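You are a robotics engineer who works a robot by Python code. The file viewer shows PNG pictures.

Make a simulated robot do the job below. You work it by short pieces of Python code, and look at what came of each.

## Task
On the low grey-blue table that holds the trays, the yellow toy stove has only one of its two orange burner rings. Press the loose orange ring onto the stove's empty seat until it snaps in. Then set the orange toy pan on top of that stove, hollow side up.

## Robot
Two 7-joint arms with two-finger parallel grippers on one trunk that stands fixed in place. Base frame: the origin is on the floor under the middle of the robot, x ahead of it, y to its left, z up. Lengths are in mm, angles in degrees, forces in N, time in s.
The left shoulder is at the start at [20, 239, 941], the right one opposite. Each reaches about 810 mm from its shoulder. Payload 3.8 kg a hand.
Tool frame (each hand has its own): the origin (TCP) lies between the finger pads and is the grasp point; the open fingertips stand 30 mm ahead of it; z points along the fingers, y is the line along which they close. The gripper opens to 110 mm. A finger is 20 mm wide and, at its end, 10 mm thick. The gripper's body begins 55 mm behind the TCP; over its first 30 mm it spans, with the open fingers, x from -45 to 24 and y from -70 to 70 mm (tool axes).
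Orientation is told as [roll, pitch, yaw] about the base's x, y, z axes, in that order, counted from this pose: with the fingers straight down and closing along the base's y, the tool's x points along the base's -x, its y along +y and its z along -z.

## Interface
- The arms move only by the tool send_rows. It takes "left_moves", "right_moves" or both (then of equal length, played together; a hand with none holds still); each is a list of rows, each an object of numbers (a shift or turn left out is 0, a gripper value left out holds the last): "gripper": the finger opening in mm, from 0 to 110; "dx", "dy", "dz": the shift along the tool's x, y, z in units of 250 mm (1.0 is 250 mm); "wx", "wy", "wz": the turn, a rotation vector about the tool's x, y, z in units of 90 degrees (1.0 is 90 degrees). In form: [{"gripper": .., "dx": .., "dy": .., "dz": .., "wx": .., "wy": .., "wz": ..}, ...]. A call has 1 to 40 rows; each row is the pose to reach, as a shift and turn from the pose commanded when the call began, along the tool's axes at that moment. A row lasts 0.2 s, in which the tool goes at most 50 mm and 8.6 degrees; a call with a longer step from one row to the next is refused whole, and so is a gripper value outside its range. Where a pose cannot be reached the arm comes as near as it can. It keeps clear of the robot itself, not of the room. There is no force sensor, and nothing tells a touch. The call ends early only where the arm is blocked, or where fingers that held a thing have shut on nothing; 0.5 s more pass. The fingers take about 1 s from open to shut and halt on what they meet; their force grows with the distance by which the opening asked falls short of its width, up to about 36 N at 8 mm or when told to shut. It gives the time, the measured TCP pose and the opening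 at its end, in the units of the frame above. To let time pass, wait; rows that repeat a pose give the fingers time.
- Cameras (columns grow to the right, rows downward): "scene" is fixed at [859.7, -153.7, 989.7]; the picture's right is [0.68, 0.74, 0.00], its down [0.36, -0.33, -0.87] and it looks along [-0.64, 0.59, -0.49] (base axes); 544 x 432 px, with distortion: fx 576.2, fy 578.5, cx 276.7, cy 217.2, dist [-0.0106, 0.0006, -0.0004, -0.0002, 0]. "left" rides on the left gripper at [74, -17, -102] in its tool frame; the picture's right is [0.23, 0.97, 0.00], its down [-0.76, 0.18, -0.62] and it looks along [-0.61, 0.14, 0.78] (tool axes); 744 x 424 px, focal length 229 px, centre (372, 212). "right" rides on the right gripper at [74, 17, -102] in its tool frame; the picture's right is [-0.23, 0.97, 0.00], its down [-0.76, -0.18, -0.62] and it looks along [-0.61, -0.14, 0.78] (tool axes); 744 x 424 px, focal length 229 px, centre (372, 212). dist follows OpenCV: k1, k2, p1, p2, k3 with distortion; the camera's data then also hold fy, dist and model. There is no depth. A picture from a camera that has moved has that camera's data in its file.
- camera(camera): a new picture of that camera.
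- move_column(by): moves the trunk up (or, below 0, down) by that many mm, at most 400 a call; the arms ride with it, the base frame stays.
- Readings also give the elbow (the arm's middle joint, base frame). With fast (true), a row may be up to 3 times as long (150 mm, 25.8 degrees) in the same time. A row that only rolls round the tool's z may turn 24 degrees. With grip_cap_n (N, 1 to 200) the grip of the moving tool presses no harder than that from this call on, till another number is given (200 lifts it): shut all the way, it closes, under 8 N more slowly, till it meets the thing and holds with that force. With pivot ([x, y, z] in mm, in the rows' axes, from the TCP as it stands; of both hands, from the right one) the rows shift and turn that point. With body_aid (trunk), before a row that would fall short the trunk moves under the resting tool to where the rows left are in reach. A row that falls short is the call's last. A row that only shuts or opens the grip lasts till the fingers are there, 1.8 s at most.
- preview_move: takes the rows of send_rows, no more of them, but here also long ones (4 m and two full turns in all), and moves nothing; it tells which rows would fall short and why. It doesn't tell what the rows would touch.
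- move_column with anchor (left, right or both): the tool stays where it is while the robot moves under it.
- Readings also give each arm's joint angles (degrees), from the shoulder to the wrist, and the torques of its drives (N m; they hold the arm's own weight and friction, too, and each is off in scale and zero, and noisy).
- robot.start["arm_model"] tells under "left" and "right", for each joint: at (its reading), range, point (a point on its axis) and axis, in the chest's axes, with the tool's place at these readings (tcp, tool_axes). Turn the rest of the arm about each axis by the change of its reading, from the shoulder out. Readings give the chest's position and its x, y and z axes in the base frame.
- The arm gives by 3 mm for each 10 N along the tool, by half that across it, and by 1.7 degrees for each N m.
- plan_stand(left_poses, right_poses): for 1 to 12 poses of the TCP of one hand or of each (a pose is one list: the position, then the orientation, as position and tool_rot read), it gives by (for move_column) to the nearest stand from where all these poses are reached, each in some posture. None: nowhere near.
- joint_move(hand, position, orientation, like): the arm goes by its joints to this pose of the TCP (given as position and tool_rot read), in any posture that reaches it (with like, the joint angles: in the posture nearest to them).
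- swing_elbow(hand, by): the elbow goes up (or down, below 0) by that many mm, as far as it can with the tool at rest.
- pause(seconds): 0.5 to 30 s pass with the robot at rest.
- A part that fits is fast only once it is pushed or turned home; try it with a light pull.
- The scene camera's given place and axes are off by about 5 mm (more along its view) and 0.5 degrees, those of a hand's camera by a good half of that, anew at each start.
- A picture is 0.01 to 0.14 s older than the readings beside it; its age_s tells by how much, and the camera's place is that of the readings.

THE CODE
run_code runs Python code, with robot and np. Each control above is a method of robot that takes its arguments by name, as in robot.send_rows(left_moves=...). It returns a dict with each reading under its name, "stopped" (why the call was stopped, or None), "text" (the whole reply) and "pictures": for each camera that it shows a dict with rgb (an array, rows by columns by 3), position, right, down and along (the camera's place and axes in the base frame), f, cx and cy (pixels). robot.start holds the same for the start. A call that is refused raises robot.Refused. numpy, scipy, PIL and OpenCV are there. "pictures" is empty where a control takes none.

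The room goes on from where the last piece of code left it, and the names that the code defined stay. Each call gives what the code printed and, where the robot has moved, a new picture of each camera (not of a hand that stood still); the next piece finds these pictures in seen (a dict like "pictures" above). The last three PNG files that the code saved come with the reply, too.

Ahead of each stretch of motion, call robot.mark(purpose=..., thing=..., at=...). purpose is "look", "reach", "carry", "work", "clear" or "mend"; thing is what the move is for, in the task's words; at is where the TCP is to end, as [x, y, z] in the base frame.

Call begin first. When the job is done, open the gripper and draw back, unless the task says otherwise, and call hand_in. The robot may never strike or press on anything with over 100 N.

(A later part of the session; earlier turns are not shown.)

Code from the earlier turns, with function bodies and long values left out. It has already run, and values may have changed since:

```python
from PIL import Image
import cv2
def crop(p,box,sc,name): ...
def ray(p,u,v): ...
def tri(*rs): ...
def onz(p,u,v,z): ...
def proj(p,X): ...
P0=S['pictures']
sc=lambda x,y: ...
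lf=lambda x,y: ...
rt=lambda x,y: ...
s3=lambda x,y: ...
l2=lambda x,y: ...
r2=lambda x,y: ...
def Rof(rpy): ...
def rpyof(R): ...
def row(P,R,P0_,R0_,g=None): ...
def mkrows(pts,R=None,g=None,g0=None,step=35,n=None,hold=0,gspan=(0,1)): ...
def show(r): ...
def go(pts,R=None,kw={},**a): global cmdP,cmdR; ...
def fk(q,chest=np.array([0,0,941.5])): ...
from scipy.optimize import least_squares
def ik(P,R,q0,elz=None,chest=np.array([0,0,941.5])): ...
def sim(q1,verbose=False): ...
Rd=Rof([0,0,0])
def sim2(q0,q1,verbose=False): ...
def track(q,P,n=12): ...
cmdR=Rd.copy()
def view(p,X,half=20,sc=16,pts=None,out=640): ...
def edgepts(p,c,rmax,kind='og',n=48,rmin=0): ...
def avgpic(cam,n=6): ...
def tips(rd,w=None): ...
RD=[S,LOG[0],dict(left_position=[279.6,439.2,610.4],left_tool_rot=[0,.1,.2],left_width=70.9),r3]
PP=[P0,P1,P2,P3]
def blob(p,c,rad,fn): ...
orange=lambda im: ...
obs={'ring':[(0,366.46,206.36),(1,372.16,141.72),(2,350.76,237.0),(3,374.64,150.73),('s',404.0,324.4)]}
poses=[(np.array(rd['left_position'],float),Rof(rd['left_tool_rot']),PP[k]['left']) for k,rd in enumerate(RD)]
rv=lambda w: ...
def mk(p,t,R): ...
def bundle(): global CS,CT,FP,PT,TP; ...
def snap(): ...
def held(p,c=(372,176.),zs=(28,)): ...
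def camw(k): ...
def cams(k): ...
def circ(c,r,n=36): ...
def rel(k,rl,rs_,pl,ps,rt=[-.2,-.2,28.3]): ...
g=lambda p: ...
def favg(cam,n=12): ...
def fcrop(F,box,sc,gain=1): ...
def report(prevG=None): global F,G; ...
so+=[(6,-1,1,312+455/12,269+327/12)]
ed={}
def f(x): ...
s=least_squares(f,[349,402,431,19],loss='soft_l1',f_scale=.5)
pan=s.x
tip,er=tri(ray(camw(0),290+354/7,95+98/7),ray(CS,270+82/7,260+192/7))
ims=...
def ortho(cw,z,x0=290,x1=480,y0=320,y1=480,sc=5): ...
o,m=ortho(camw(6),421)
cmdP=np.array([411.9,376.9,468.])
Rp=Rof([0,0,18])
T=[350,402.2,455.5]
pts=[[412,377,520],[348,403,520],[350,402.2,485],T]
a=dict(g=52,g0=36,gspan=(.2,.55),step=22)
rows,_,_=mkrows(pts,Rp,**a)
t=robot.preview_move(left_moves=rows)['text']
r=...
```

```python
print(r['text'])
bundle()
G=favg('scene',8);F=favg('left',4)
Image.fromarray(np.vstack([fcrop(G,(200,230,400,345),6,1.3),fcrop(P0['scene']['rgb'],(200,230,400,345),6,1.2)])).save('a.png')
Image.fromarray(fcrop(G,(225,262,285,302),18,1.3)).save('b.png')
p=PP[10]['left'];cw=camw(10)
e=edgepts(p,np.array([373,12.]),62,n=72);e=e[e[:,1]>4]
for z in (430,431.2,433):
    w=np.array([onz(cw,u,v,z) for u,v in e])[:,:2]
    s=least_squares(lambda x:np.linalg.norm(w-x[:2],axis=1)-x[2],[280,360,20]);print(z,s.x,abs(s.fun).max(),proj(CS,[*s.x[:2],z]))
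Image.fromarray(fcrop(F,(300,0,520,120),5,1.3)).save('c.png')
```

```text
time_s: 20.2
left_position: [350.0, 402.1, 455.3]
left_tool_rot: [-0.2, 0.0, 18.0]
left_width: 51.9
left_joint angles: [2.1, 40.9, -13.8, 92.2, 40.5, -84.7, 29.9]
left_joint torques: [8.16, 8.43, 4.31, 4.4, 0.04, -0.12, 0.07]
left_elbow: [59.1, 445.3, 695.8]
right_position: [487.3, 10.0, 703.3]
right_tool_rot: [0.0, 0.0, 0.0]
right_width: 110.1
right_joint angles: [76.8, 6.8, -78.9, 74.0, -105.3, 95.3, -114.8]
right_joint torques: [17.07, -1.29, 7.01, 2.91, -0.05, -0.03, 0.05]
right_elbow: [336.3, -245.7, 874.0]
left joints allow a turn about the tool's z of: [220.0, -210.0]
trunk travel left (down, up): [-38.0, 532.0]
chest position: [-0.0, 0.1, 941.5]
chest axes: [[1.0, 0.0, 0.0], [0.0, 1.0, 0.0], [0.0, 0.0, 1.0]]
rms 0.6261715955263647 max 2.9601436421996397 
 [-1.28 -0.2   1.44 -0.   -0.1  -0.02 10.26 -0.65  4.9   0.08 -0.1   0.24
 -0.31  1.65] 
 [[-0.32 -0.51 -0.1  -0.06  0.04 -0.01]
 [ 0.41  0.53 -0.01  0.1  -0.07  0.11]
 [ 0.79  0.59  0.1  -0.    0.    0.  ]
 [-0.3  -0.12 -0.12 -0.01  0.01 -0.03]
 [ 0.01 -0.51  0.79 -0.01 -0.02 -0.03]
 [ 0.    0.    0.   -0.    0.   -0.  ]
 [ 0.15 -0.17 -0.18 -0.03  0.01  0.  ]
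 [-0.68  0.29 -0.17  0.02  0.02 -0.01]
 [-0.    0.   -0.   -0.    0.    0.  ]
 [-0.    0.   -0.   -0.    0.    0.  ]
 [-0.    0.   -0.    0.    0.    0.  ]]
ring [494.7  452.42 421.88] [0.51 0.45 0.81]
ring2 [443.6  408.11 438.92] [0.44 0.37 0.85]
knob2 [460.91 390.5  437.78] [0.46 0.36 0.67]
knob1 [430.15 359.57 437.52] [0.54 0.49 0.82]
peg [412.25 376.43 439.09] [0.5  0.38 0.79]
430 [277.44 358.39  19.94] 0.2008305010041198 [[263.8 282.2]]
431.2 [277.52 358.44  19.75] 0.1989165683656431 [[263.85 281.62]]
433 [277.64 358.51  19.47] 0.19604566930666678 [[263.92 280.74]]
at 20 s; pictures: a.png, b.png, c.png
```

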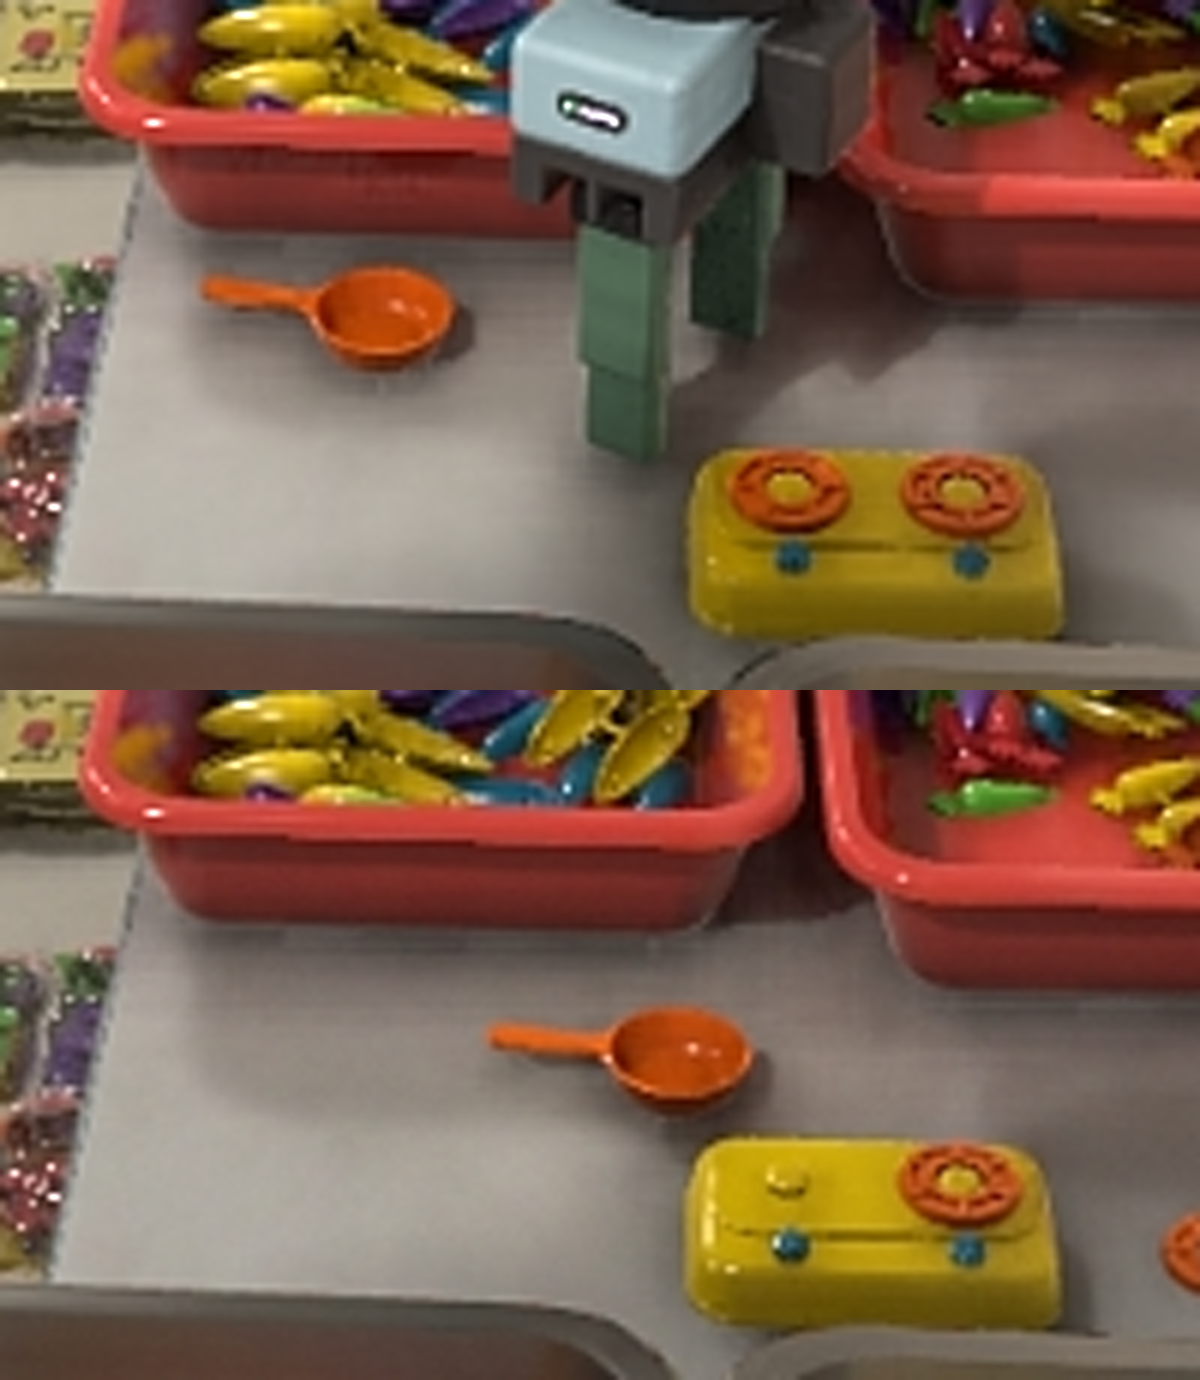

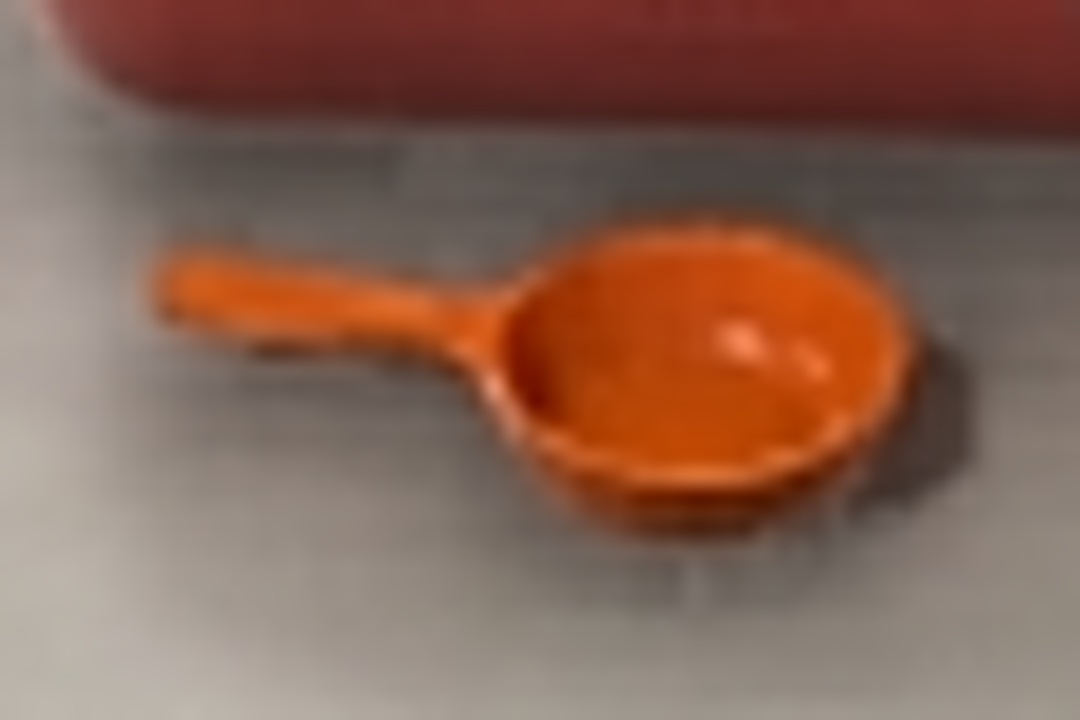

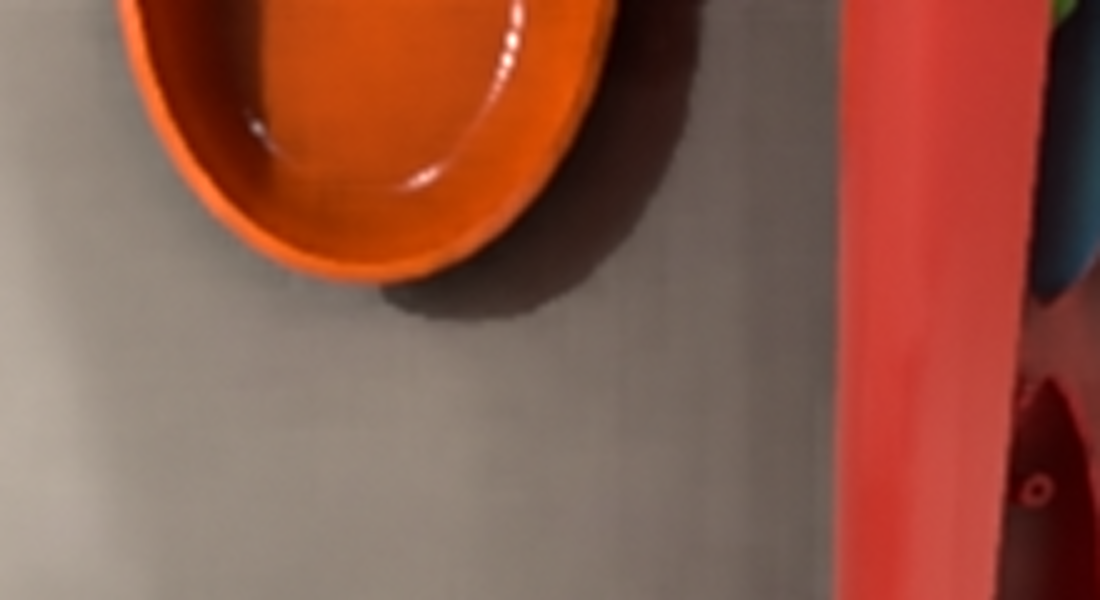

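```python
pan=np.array([277.5,358.4,431.2,19.8])
tip=onz(CS,225+152/18,262+288/18,431);print(tip,np.degrees(np.arctan2(*(pan[:2]-tip[:2])[::-1])))
for z in (462,466,470,474):
    A=onz(cw,468,5,z);B=onz(cw,466.8,115,z);u=(B-A)/np.linalg.norm(B-A);n=np.array([-u[1],u[0],0])
    print(z,A,B,'dir',np.degrees(np.arctan2(u[1],u[0])),'dist',(A-pan[:3])@n,'scene px',(proj(CS,[A,B])-[200,230])*6)
A=onz(cw,468,5,467)
for yaw in (-10,0,18,35):
  for w in (46,50):
    P=pan[:3]+np.array([[x,w/2+y,0] for x in(-10,10) for y in (0,17)])@Rof([0,0,yaw]).T
    print(yaw,w,((A-P)@n).min())
# finger outer thickness
for uv in ((290+130/7,100+508/7),(290+48/7,100+510/7),(274,228)):
    o,dd=ray(CT,*uv);print(o+dd*(10-o[0])/dd[0])
```

```text
[235.3 327.5 431. ] 36.21102588834626
462 [266.19 385.39 462.  ] [289.5  408.74 462.  ] dir 45.04883124408512 dist 27.073880609500804 scene px [[427.86 163.57]
 [545.83 166.75]]
466 [267.03 384.46 466.  ] [289.35 406.82 466.  ] dir 45.048831244085164 dist 25.819760577068834 scene px [[427.38 153.99]
 [540.67 157.03]]
470 [267.88 383.53 470.  ] [289.21 404.9  470.  ] dir 45.048831244085214 dist 24.56564054463686 scene px [[426.89 144.35]
 [535.48 147.25]]
474 [268.72 382.61 474.  ] [289.06 402.97 474.  ] dir 45.048831244085186 dist 23.311520512204893 scene px [[426.4  134.64]
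 [530.25 137.41]]
-10 46 -5.605299003198055
-10 50 -6.751055188596483
0 46 -9.831016360485203
0 50 -11.244024123274308
18 46 -14.666037723438308
18 50 -16.447276283396853
35 46 -15.625019794894335
35 50 -17.59433859676122
[ 10.   -35.54   2.43]
[ 10.   -40.75  -0.01]
[ 10.   -38.85 -39.71]
at 20 s; pictures: none, as the robot has not moved
```

```python
def fingers(w):
    P=[]
    for s_ in(-1,1):
        for z in np.arange(30,-56,-1.):
            th=10 if z>2 else 15 if z>-35 else 18;hx=10 if z>-35 else 14
            for x in np.linspace(-hx,hx,5):
                for y in np.linspace(0,th+.8,4):P.append([x,s_*(w/2+y),z])
    return np.array(P)
hd=(tip-pan[:3])*[1,1,0];hd/=np.linalg.norm(hd);hn=np.array([-hd[1],hd[0],0])
HP=np.array([pan[:3]+hd*a+hn*s_*np.interp(a,[19,24,40,52],[6,3.6,4.5,4])+[0,0,dz] for a in np.arange(19,53,1.) for s_ in(-1,1) for dz in(0,-2)])
def ev(yaw,pit,ox,w=48,oz=25):
    R=Rof([0,pit,yaw]);T=pan[:3]-R@[ox,0,oz];P=T+fingers(w)@R.T
    m=(P[:,2]>466)&(P[:,2]<481)
    tr=(np.minimum(24.57-.313*(P[m,2]-470),23)-(P[m]-pan[:3])@n).min()
    h=np.linalg.norm(P[:,None]-HP[None],axis=2).min()
    return T,R,round(tr,1),round(h,1),round(P[:,2].min()-420,1)
for yaw in (0,-8,-15,-20):
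    for pit in (0,12,18,24):
        for ox in (0,3):
            T,R,*o=ev(yaw,pit,ox);print(yaw,pit,ox,T,R[:,2],np.array(o))
```

```text
0 0 0 [277.5 358.4 456.2] [ 0.  0. -1.] [-13.8   8.1   6.2]
0 0 3 [280.5 358.4 456.2] [ 0.  0. -1.] [-11.7   9.3   6.2]
0 12 0 [282.7  358.4  455.65] [-0.21  0.   -0.98] [-7.   8.   4.2]
0 12 3 [285.63 358.4  455.03] [-0.21  0.   -0.98] [-4.8  8.9  3.6]
0 18 0 [285.23 358.4  454.98] [-0.31  0.   -0.95] [-4.4  7.9  3.4]
0 18 3 [288.08 358.4  454.05] [-0.31  0.   -0.95] [-2.2  8.7  2.4]
0 24 0 [287.67 358.4  454.04] [-0.41  0.   -0.91] [-1.8  7.9  2.6]
0 24 3 [290.41 358.4  452.82] [-0.41  0.   -0.91] [0.4 8.6 1.3]
-8 0 0 [277.5 358.4 456.2] [ 0.  0. -1.] [-10.5   5.9   6.2]
-8 0 3 [280.47 357.98 456.2 ] [ 0.  0. -1.] [-8.1  6.9  6.2]
-8 12 0 [282.65 357.68 455.65] [-0.21  0.03 -0.98] [-3.1  5.7  4.2]
-8 12 3 [285.55 357.27 455.03] [-0.21  0.03 -0.98] [-0.6  6.7  3.6]
-8 18 0 [285.15 357.32 454.98] [-0.31  0.04 -0.95] [-0.1  5.6  3.4]
-8 18 3 [287.98 356.93 454.05] [-0.31  0.04 -0.95] [2.4 6.5 2.4]
-8 24 0 [287.57 356.98 454.04] [-0.4   0.06 -0.91] [2.8 5.6 2.6]
-8 24 3 [290.28 356.6  452.82] [-0.4   0.06 -0.91] [5.3 6.4 1.3]
-15 0 0 [277.5 358.4 456.2] [ 0.  0. -1.] [-7.2  3.6  6.2]
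-15 0 3 [280.4  357.62 456.2 ] [ 0.  0. -1.] [-4.6  5.   6.2]
-15 12 0 [282.52 357.05 455.65] [-0.2   0.05 -0.98] [0.8 3.  4.2]
-15 12 3 [285.36 356.3  455.03] [-0.2   0.05 -0.98] [3.5 4.8 3.6]
-15 18 0 [284.96 356.4  454.98] [-0.3   0.08 -0.95] [4.  2.8 3.4]
-15 18 3 [287.72 355.66 454.05] [-0.3   0.08 -0.95] [6.7 4.5 2.4]
-15 24 0 [287.32 355.77 454.04] [-0.39  0.11 -0.91] [7.2 2.7 2.6]
-15 24 3 [289.97 355.06 452.82] [-0.39  0.11 -0.91] [9.9 4.4 1.3]
-20 0 0 [277.5 358.4 456.2] [ 0.  0. -1.] [-4.5  1.4  6.2]
-20 0 3 [280.32 357.37 456.2 ] [ 0.  0. -1.] [-1.8  3.5  6.2]
-20 12 0 [282.38 356.62 455.65] [-0.2   0.07 -0.98] [3.8 0.8 4.2]
-20 12 3 [285.14 355.62 455.03] [-0.2   0.07 -0.98] [6.6 3.2 3.6]
-20 18 0 [284.76 355.76 454.98] [-0.29  0.11 -0.95] [7.1 0.6 3.4]
-20 18 3 [287.44 354.78 454.05] [-0.29  0.11 -0.95] [10.   2.9  2.4]
-20 24 0 [287.06 354.92 454.04] [-0.38  0.14 -0.91] [10.5  0.6  2.6]
-20 24 3 [289.63 353.98 452.82] [-0.38  0.14 -0.91] [13.3  2.7  1.3]
at 20 s; pictures: none, as the robot has not moved
```

```python
Tg,Rg,*o=ev(-12,24,2,w=48,oz=25.5);print(Tg,o)
Tpre=Tg-Rg[:,2]*22
pts=[[352,385,490],Tpre-Rg[:,2]*18,Tpre]
a=dict(g=48,g0=52,step=22,n=10)
rows,_,_=mkrows(pts,Rg,**a)
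bx=np.array([[x,y,-55] for x in np.linspace(-45,24,6) for y in np.linspace(-70,70,11)])
def chk(rows,w=48):
    for x in rows:
        T=cmdP+cmdR@[x['dx'],x['dy'],x['dz']]*250;R=cmdR@rv(np.array([x['wx'],x['wy'],x['wz']])*90)
        P=T+fingers(x.get('gripper',w))@R.T;m=(P[:,2]>466)&(P[:,2]<481)
        tr=(23-(P[m]-pan[:3])@n).min() if m.any() else 99
        B=T+bx@R.T;mb=(B-pan[:3])@n>15
        print(T.round(0),rpyof(R).round(0),'tray',round(tr,1),'tipz',P[:,2].min().round(1),'body over tray z',B[mb,2].min().round() if mb.any() else None,'d peg',np.linalg.norm(P[:,:2]-[412,377],axis=1).min().round())
rows2=rows+[row(Tg,Rg,cmdP,cmdR)]
chk(rows2)
print(robot.preview_move(left_moves=rows2+[row(Tg+[40,-20,40],Rg,cmdP,cmdR),row(Tg+[135,18,45],Rg,cmdP,cmdR),row(Tg+[135,18,20],Rg,cmdP,cmdR)])['text'])
```

```text
[289.43 355.86 453.68] [np.float64(7.3), np.float64(5.1), np.float64(2.2)]
[350. 401. 458.] [ 0.  1. 17.] tray 2.8 tipz 427.5 body over tray z 512.0 d peg 38.0
[350. 398. 463.] [ 1.  2. 15.] tray 5.5 tipz 432.7 body over tray z 518.0 d peg 39.0
[347. 392. 471.] [ 1.  5. 12.] tray 8.6 tipz 439.5 body over tray z 525.0 d peg 42.0
[341. 384. 478.] [1. 8. 8.] tray 11.2 tipz 445.8 body over tray z 533.0 d peg 49.0
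[332. 375. 482.] [ 2. 12.  3.] tray 13.7 tipz 450.1 body over tray z 540.0 d peg 60.0
[322. 367. 484.] [ 2. 16. -1.] tray 12.5 tipz 451.9 body over tray z 542.0 d peg 62.0
[312. 360. 483.] [ 1. 19. -5.] tray 11.0 tipz 451.2 body over tray z 544.0 d peg 67.0
[304. 356. 480.] [ 1. 22. -9.] tray 9.9 tipz 448.3 body over tray z 541.0 d peg 70.0
[299. 354. 476.] [  0.  23. -11.] tray 9.6 tipz 444.3 body over tray z 536.0 d peg 71.0
[298. 354. 474.] [ -0.  24. -12.] tray 10.1 tipz 442.3 body over tray z 534.0 d peg 71.0
[289. 356. 454.] [ -0.  24. -12.] tray 7.3 tipz 422.2 body over tray z 508.0 d peg 80.0
every row is in reach
at 20 s; pictures: scene
```

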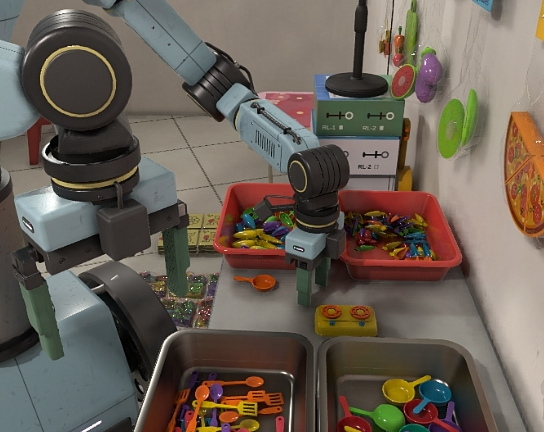

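```python
robot.mark(purpose='mend',thing='reach the orange toy pan at its new place',at=Tg.round(1).tolist())
a['n']=12
r=go(pts,Rg,**a);d=snap()
TP.append(poses[-1][:2]);k=len(PP)-1
ft=Tg+np.array([[x,s_*24.8,30] for x in np.linspace(-10,10,9) for s_ in(-1,1)])@Rg.T
pp=np.r_[circ(pan[:3],pan[3]),HP[::8],ft]
Image.fromarray(view(camw(k),pan[:3],100,pts=pp,out=1000)[0]).save('a.png')
Image.fromarray(view(cams(k),pan[:3]+[0,0,20],50,pts=pp,out=1000)[0]).save('b.png')
```

```text
stopped None t 22.9 pos [298.1, 353.4, 472.2] rot [0.2, 24.0, -11.8] w 48.9
 q [14.3, 43.9, -34.9, 92.7, 50.5, -104.7, 15.2] tau [8.76, 7.4, 4.54, 4.02, 0.21, -0.38, 0.02] chest [0.1, 0.1, 942.2] cmd [298.18 354.   473.78]
view 11
at 23 s; pictures: scene, left, a.png, b.png
```

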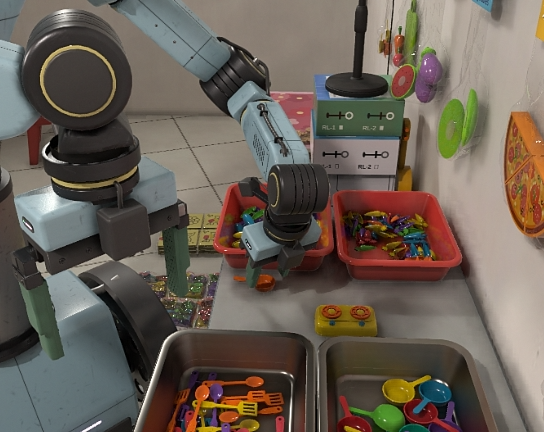

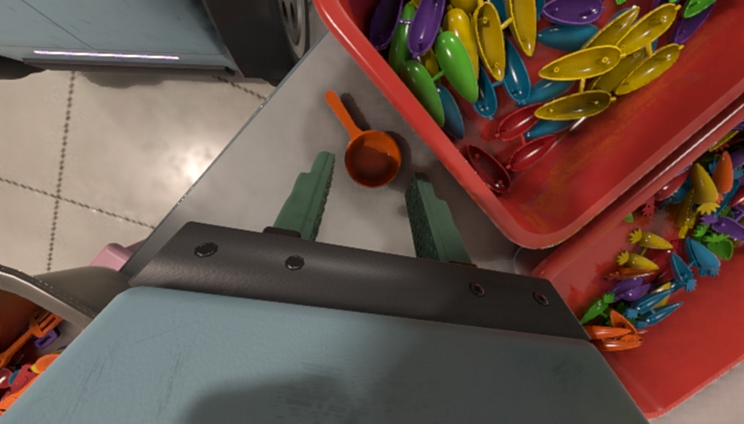

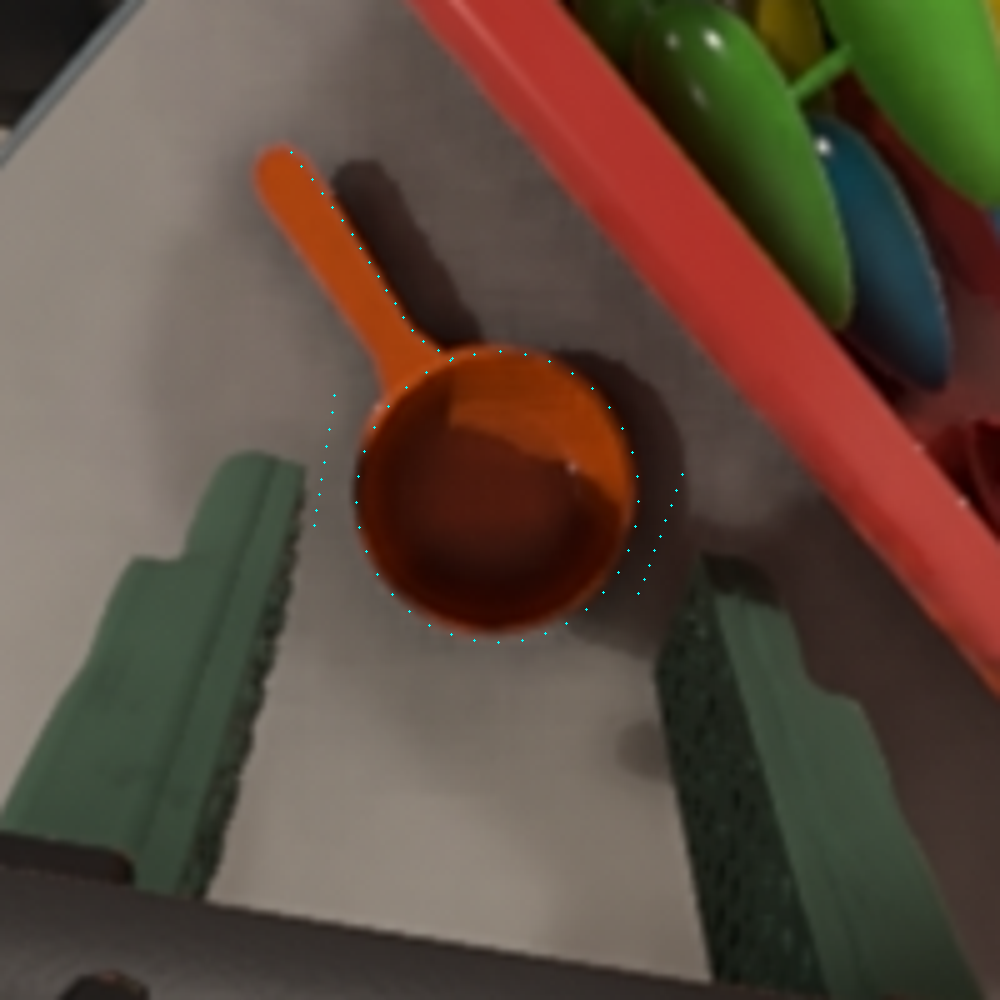

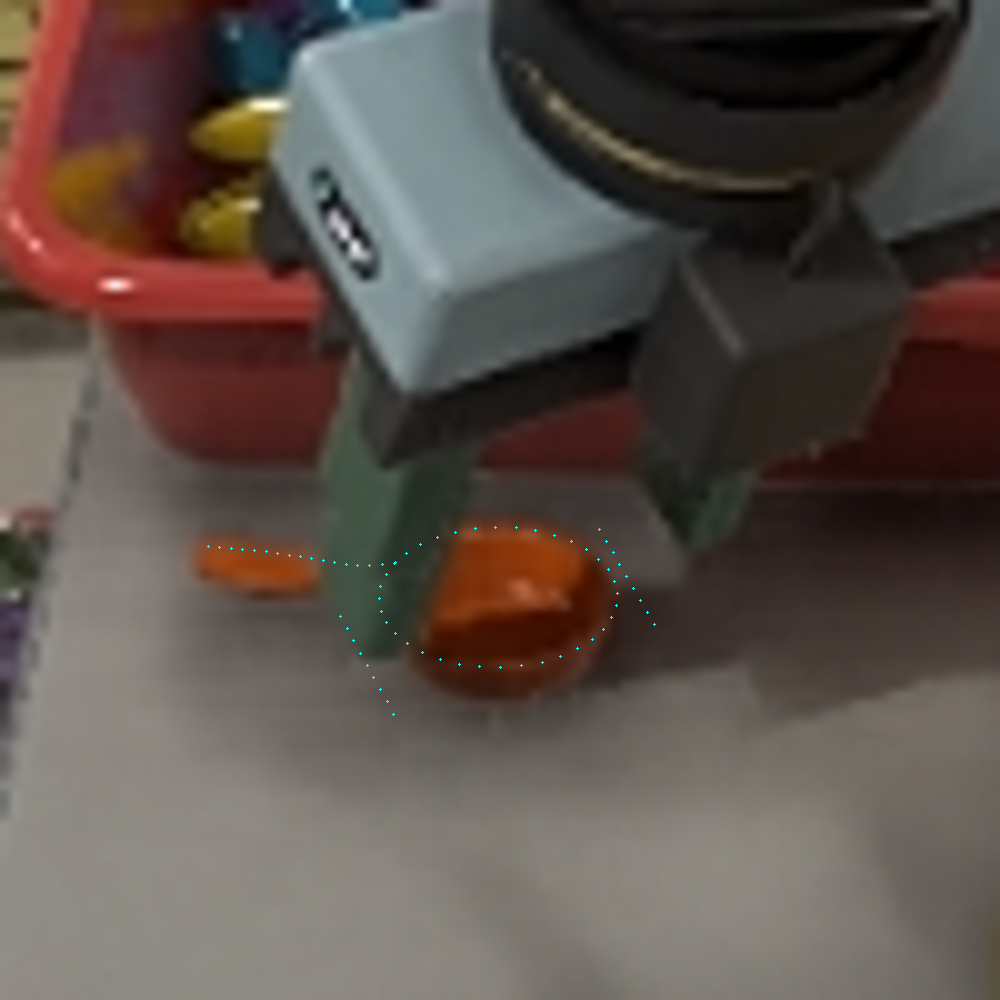

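```python
T=Tg+[-.5,-.1,.5]
robot.mark(purpose='reach',thing='orange toy pan',at=T.round(1).tolist())
r=go([T],Rg,n=4);d=snap()
TP.append(poses[-1][:2]);k=len(PP)-1
Image.fromarray(view(camw(k),pan[:3],100,pts=pp,out=1000)[0]).save('a.png')
Image.fromarray(view(cams(k),pan[:3]+[0,0,20],50,pts=pp,out=800)[0]).save('b.png')
```

```text
stopped None t 24.0 pos [288.6, 356.3, 455.2] rot [0.2, 24.0, -11.8] w 48.9
 q [12.6, 43.5, -35.5, 91.2, 49.3, -101.8, 14.5] tau [8.32, 7.6, 4.24, 4.29, 0.09, -0.36, 0.12] chest [-0.0, 0.1, 942.2] cmd [288.93 355.76 454.18]
view 12
at 24 s; pictures: scene, left, a.png, b.png
```

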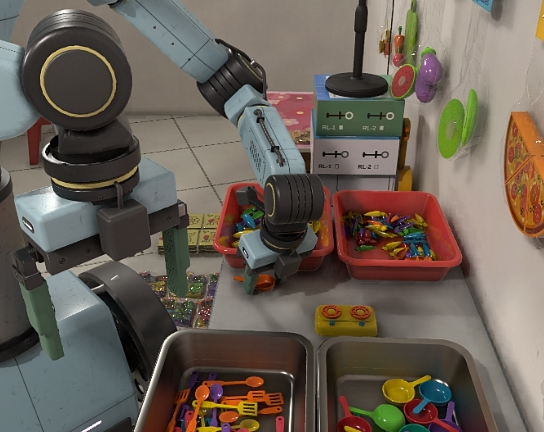

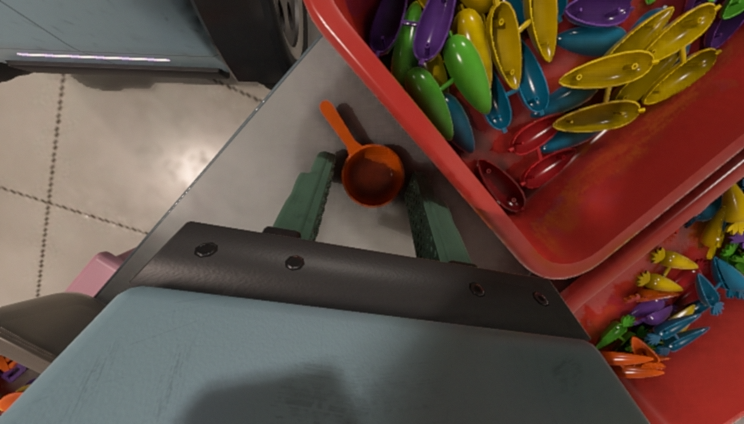

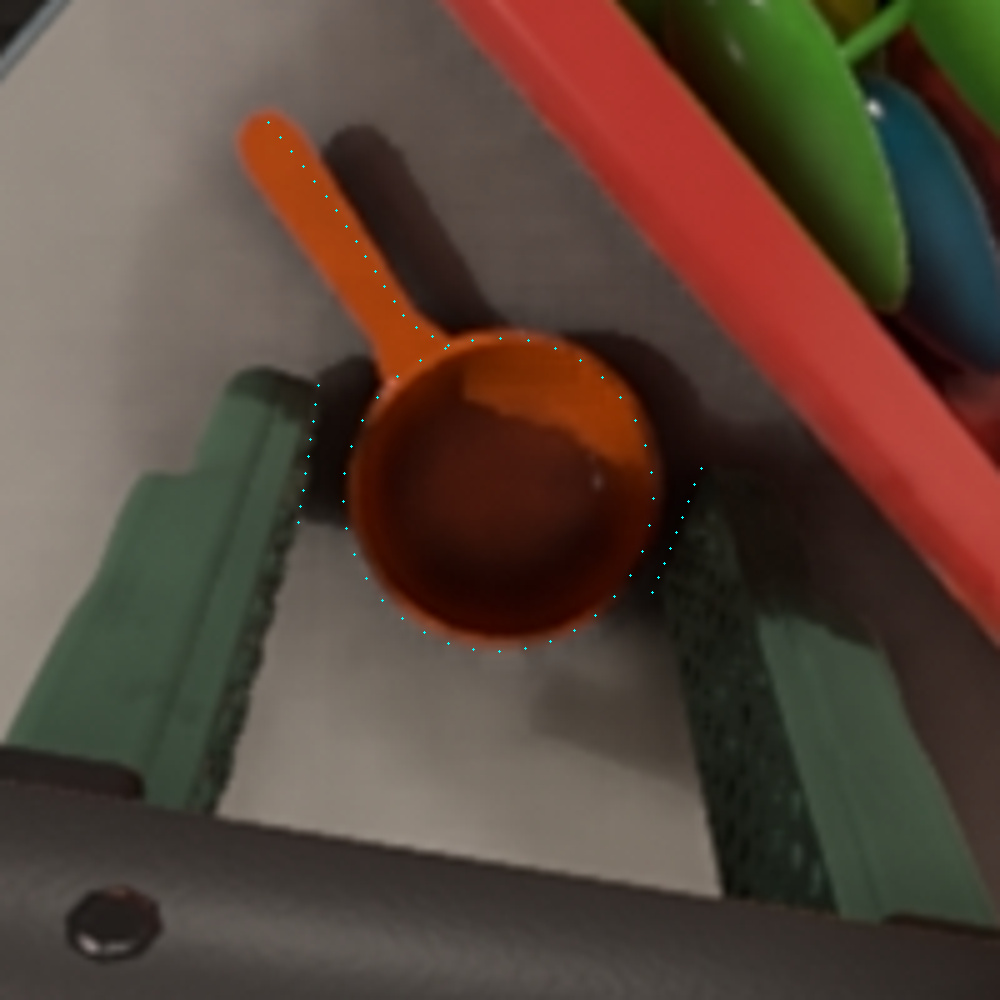

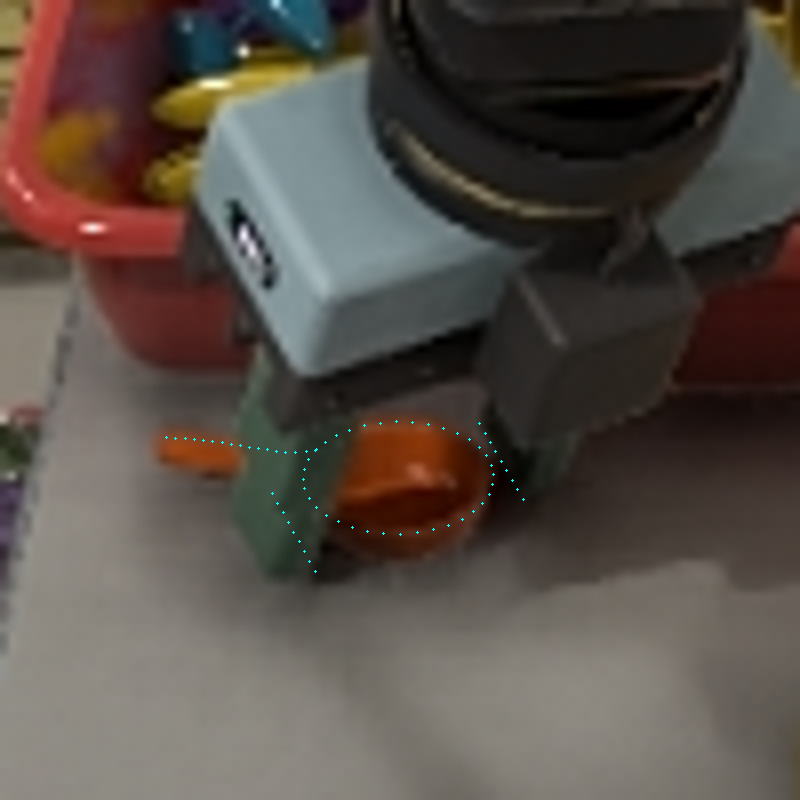

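```python
r=robot.send_rows(left_moves=[dict(gripper=33)],grip_cap_n=12);show(r);d=snap()
TP.append(poses[-1][:2]);k=len(PP)-1;kg=k;Tgr=cmdP.copy()
Image.fromarray(view(camw(k),pan[:3],100,pts=pp,out=1000)[0]).save('a.png')
Image.fromarray(view(cams(k),pan[:3]+[0,0,20],50,pts=pp,out=800)[0]).save('b.png')
print('seated ring',onz(CS,270+616/10,260+515/10,439), 'old ring',onz(CS,270+905/10,260+520/10,439),'peg before',onz(CS,*obs['peg'][2][1:],439))
```

```text
stopped None t 25.2 pos [288.6, 356.3, 455.3] rot [0.2, 24.0, -11.8] w 38.9
 q [12.6, 43.6, -35.4, 91.2, 49.3, -101.8, 14.5] tau [8.75, 7.2, 4.04, 3.94, 0.1, -0.43, 0.08] chest [-0.0, 0.1, 942.2] cmd [288.93 355.76 454.18]
view 13
seated ring [413.33 376.88 439.  ] old ring [443.79 408.63 439.  ] peg before [412.92 376.73 439.  ]
at 25 s; pictures: scene, left, a.png, b.png
```

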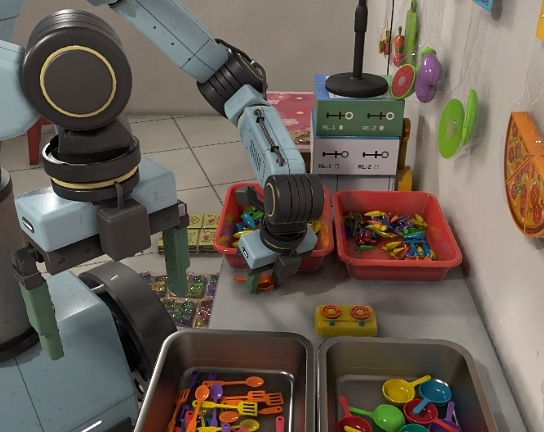

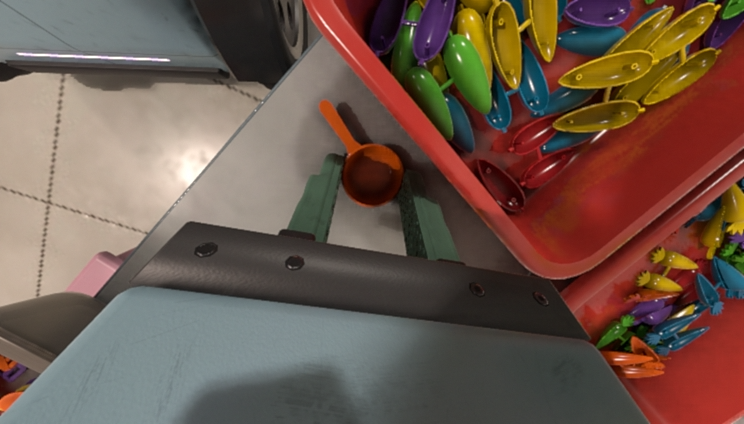

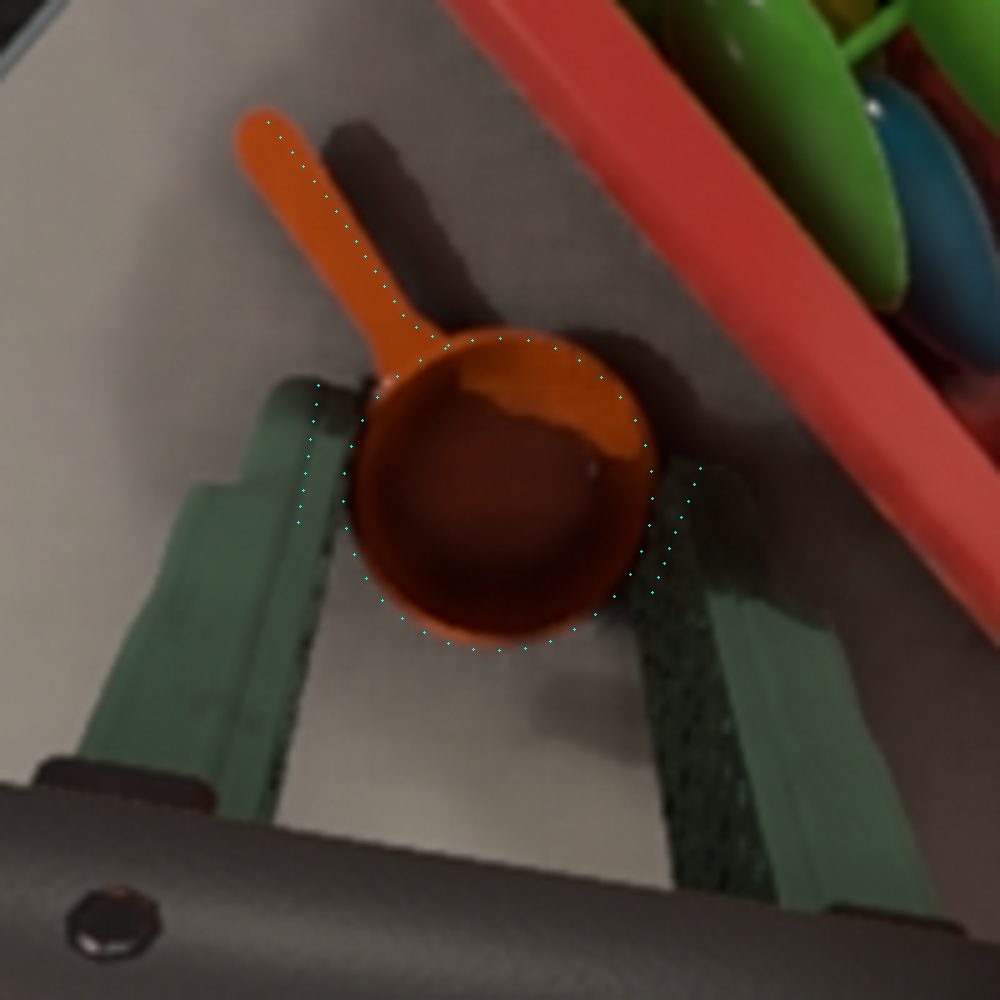

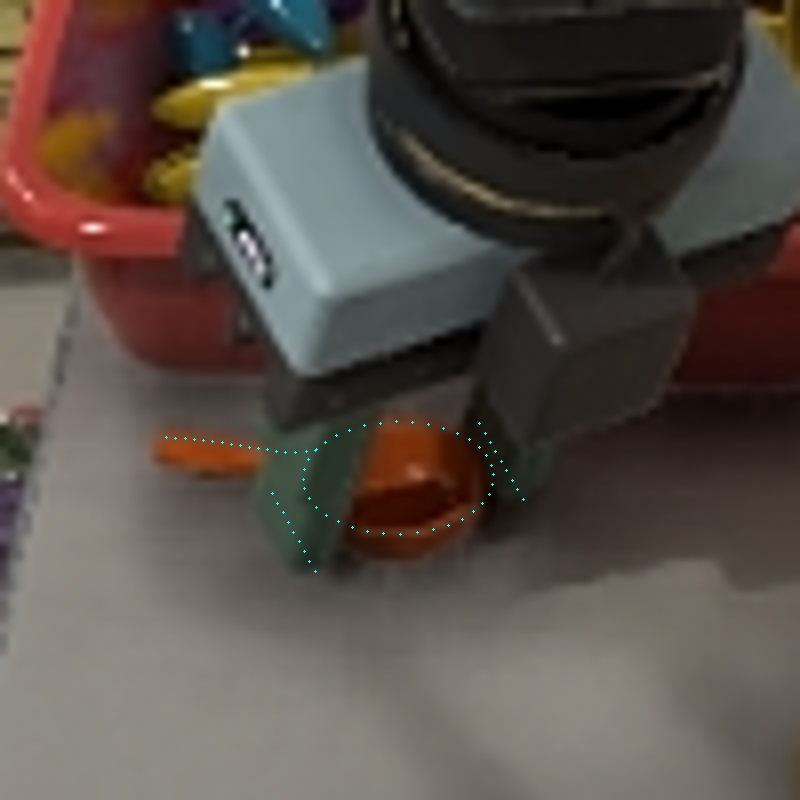

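```python
Tpl=Tgr+[167,49.9,21]
T=Tpl+[0,0,11]
pts=[Tgr+[18,-14,50],Tgr+[100,0,55],T+[0,0,25],T]
rows,_,_=mkrows(pts,Rg,step=25);chk(rows,39)
t=robot.preview_move(left_moves=rows+[row(Tpl,Rg,cmdP,cmdR)])['text'];print(t)
if 'every' in t:
    robot.mark(purpose='carry',thing='orange toy pan',at=Tpl.round(1).tolist())
    r=go(pts,Rg,step=25);d=snap()
    TP.append(poses[-1][:2]);k=len(PP)-1
    pc=np.array([276.8,358.5,431.2])+cmdP-Tgr
    pp=np.r_[circ(pc,19.8),circ([443.8,408.4,440],15.3),circ([412.8,376.7,440],15.3)]
    Image.fromarray(view(camw(k),pc,100,pts=pp,out=1000)[0]).save('a.png')
    Image.fromarray(view(cams(k),pc,45,pts=pp,out=900)[0]).save('b.png')
```

```text
[290. 355. 457.] [ -0.  24. -12.] tray 9.6 tipz 425.8 body over tray z 512.0 d peg 80.0
[295. 353. 465.] [ -0.  24. -12.] tray 11.5 tipz 434.0 body over tray z 525.0 d peg 75.0
[304. 351. 476.] [ -0.  24. -12.] tray 17.7 tipz 444.7 body over tray z None d peg 65.0
[320. 352. 486.] [ -0.  24. -12.] tray 24.5 tipz 455.0 body over tray z None d peg 50.0
[339. 355. 495.] [ -0.  24. -12.] tray 34.8 tipz 463.1 body over tray z None d peg 32.0
[360. 360. 500.] [ -0.  24. -12.] tray 46.1 tipz 468.7 body over tray z None d peg 12.0
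[382. 368. 503.] [ -0.  24. -12.] tray 56.4 tipz 472.0 body over tray z None d peg 4.0
[403. 376. 505.] [ -0.  24. -12.] tray 68.9 tipz 473.2 body over tray z None d peg 17.0
[423. 386. 504.] [ -0.  24. -12.] tray 72.0 tipz 472.5 body over tray z None d peg 9.0
[439. 394. 501.] [ -0.  24. -12.] tray 77.1 tipz 469.8 body over tray z None d peg 1.0
[450. 402. 496.] [ -0.  24. -12.] tray 80.2 tipz 464.8 body over tray z None d peg 11.0
[455. 405. 490.] [ -0.  24. -12.] tray 81.4 tipz 458.1 body over tray z None d peg 17.0
[456. 406. 486.] [ -0.  24. -12.] tray 82.9 tipz 454.7 body over tray z None d peg 17.0
every row is in reach
stopped None t 28.1 pos [455.8, 404.2, 486.6] rot [0.1, 24.0, -11.9] w 38.9
 q [47.8, 29.5, -47.5, 40.6, 49.5, -97.6, -9.0] tau [15.89, 4.69, 2.84, 3.44, -0.11, -0.38, 0.12] chest [-0.3, 0.0, 941.2] cmd [455.93 405.66 486.18]
view 14
at 28 s; pictures: scene, left, a.png, b.png
```

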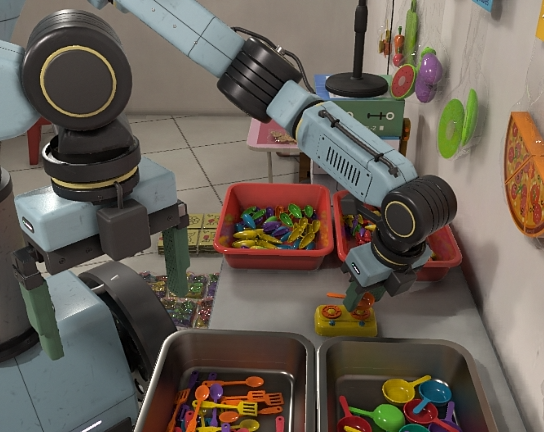

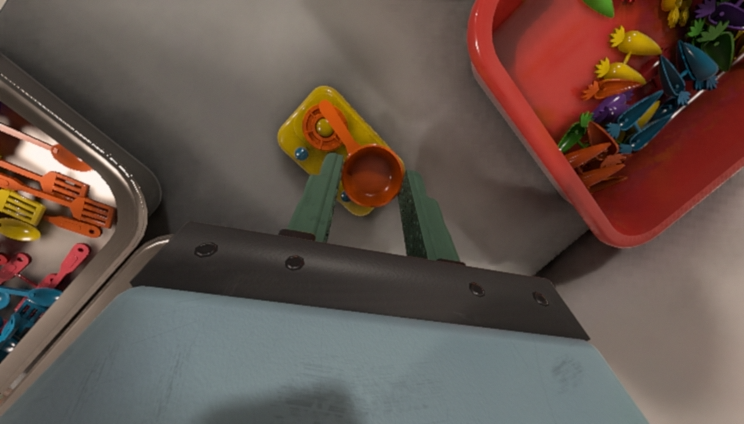

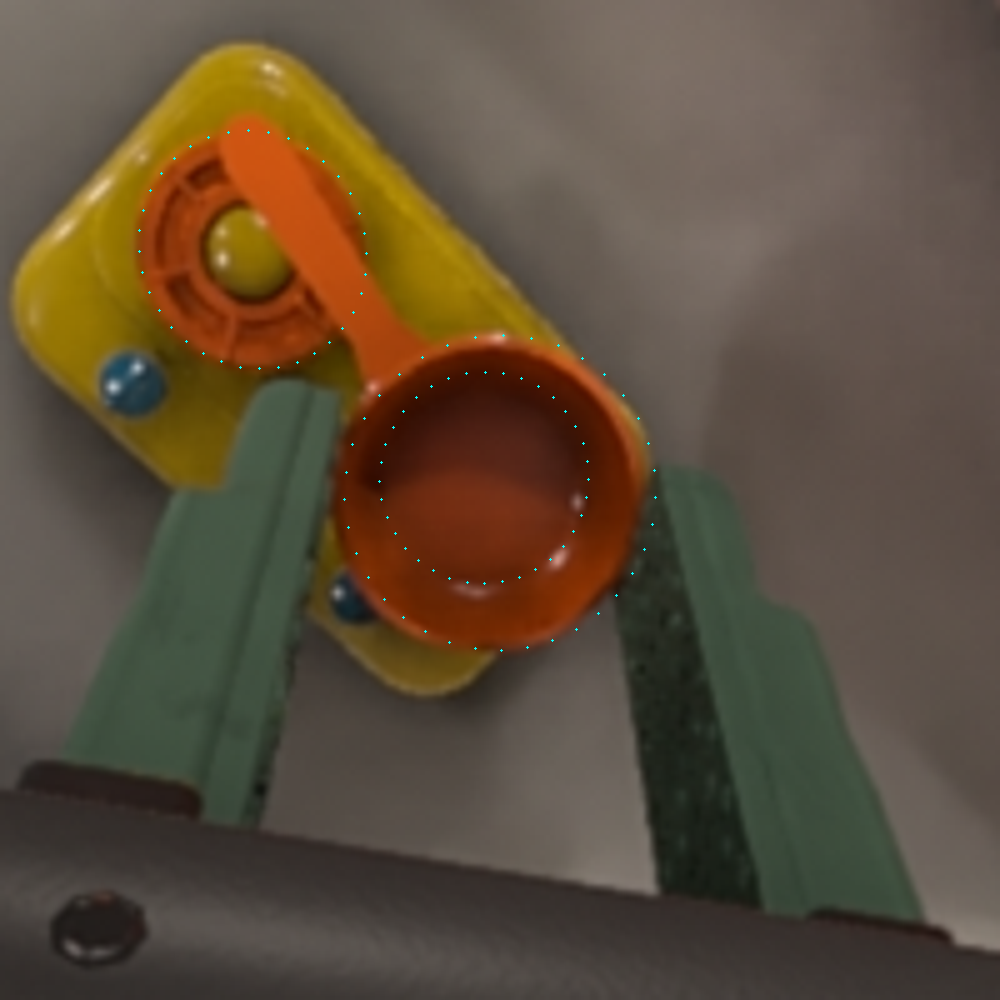

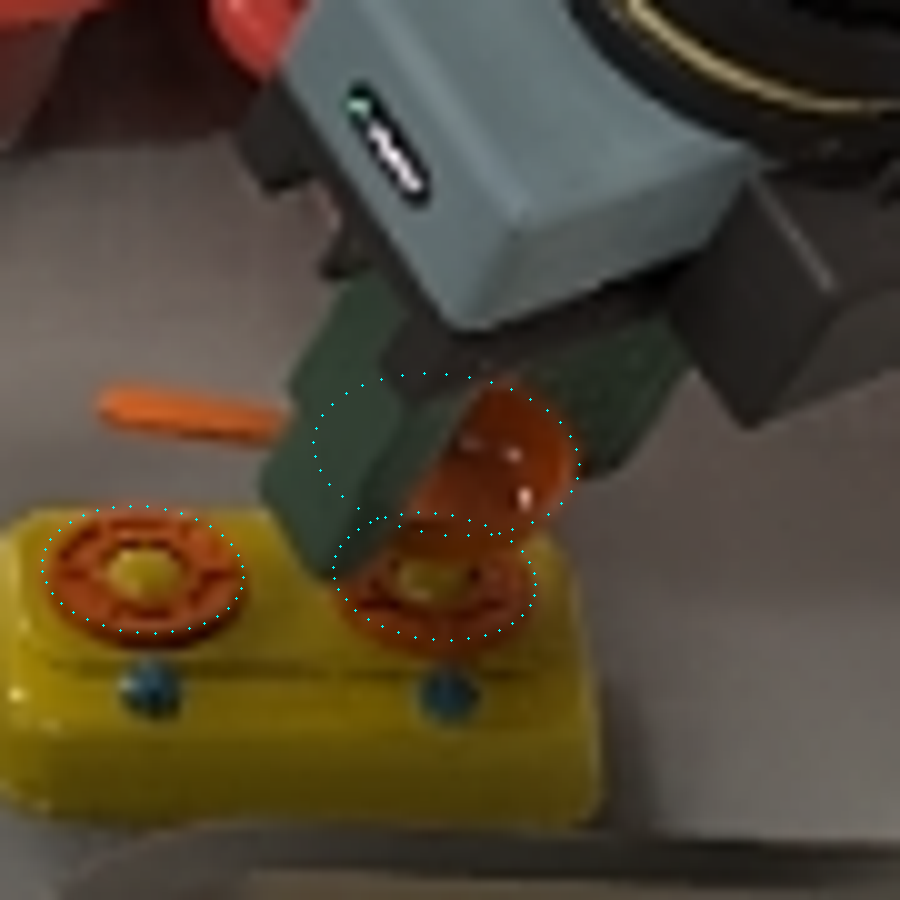

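```python
T=Tpl+[.7,1.2,-.8]
robot.mark(purpose='carry',thing='orange toy pan',at=T.round(1).tolist())
r=go([T],Rg,n=4);d=snap()
TP.append(poses[-1][:2]);k=len(PP)-1
pc=np.array([276.8,358.5,431.2])+cmdP-Tgr
pp=np.r_[circ(pc,19.8),circ([443.8,408.4,440],15.3),circ([412.8,376.7,440],15.3)]
Image.fromarray(view(camw(k),pc,100,pts=pp,out=1000)[0]).save('a.png')
Image.fromarray(view(cams(k),pc,45,out=900)[0]).save('b.png')
print(fk(r['left_joint angles'],np.array(r['chest position']))[0],fk(RD[-2]['left_joint angles'],np.array(RD[-2]['chest position']))[0])
```

```text
stopped None t 29.2 pos [455.9, 407.2, 475.5] rot [0.2, 24.0, -11.8] w 38.9
 q [48.7, 27.6, -47.9, 35.3, 48.7, -94.9, -11.1] tau [15.66, 3.22, 2.24, 2.81, -0.1, -0.22, 0.12] chest [-0.5, -0.1, 941.3] cmd [456.63 406.86 474.38]
view 15
[456.35 407.82 476.04] [455.28 405.07 487.25]
at 29 s; pictures: scene, left, a.png, b.png
```

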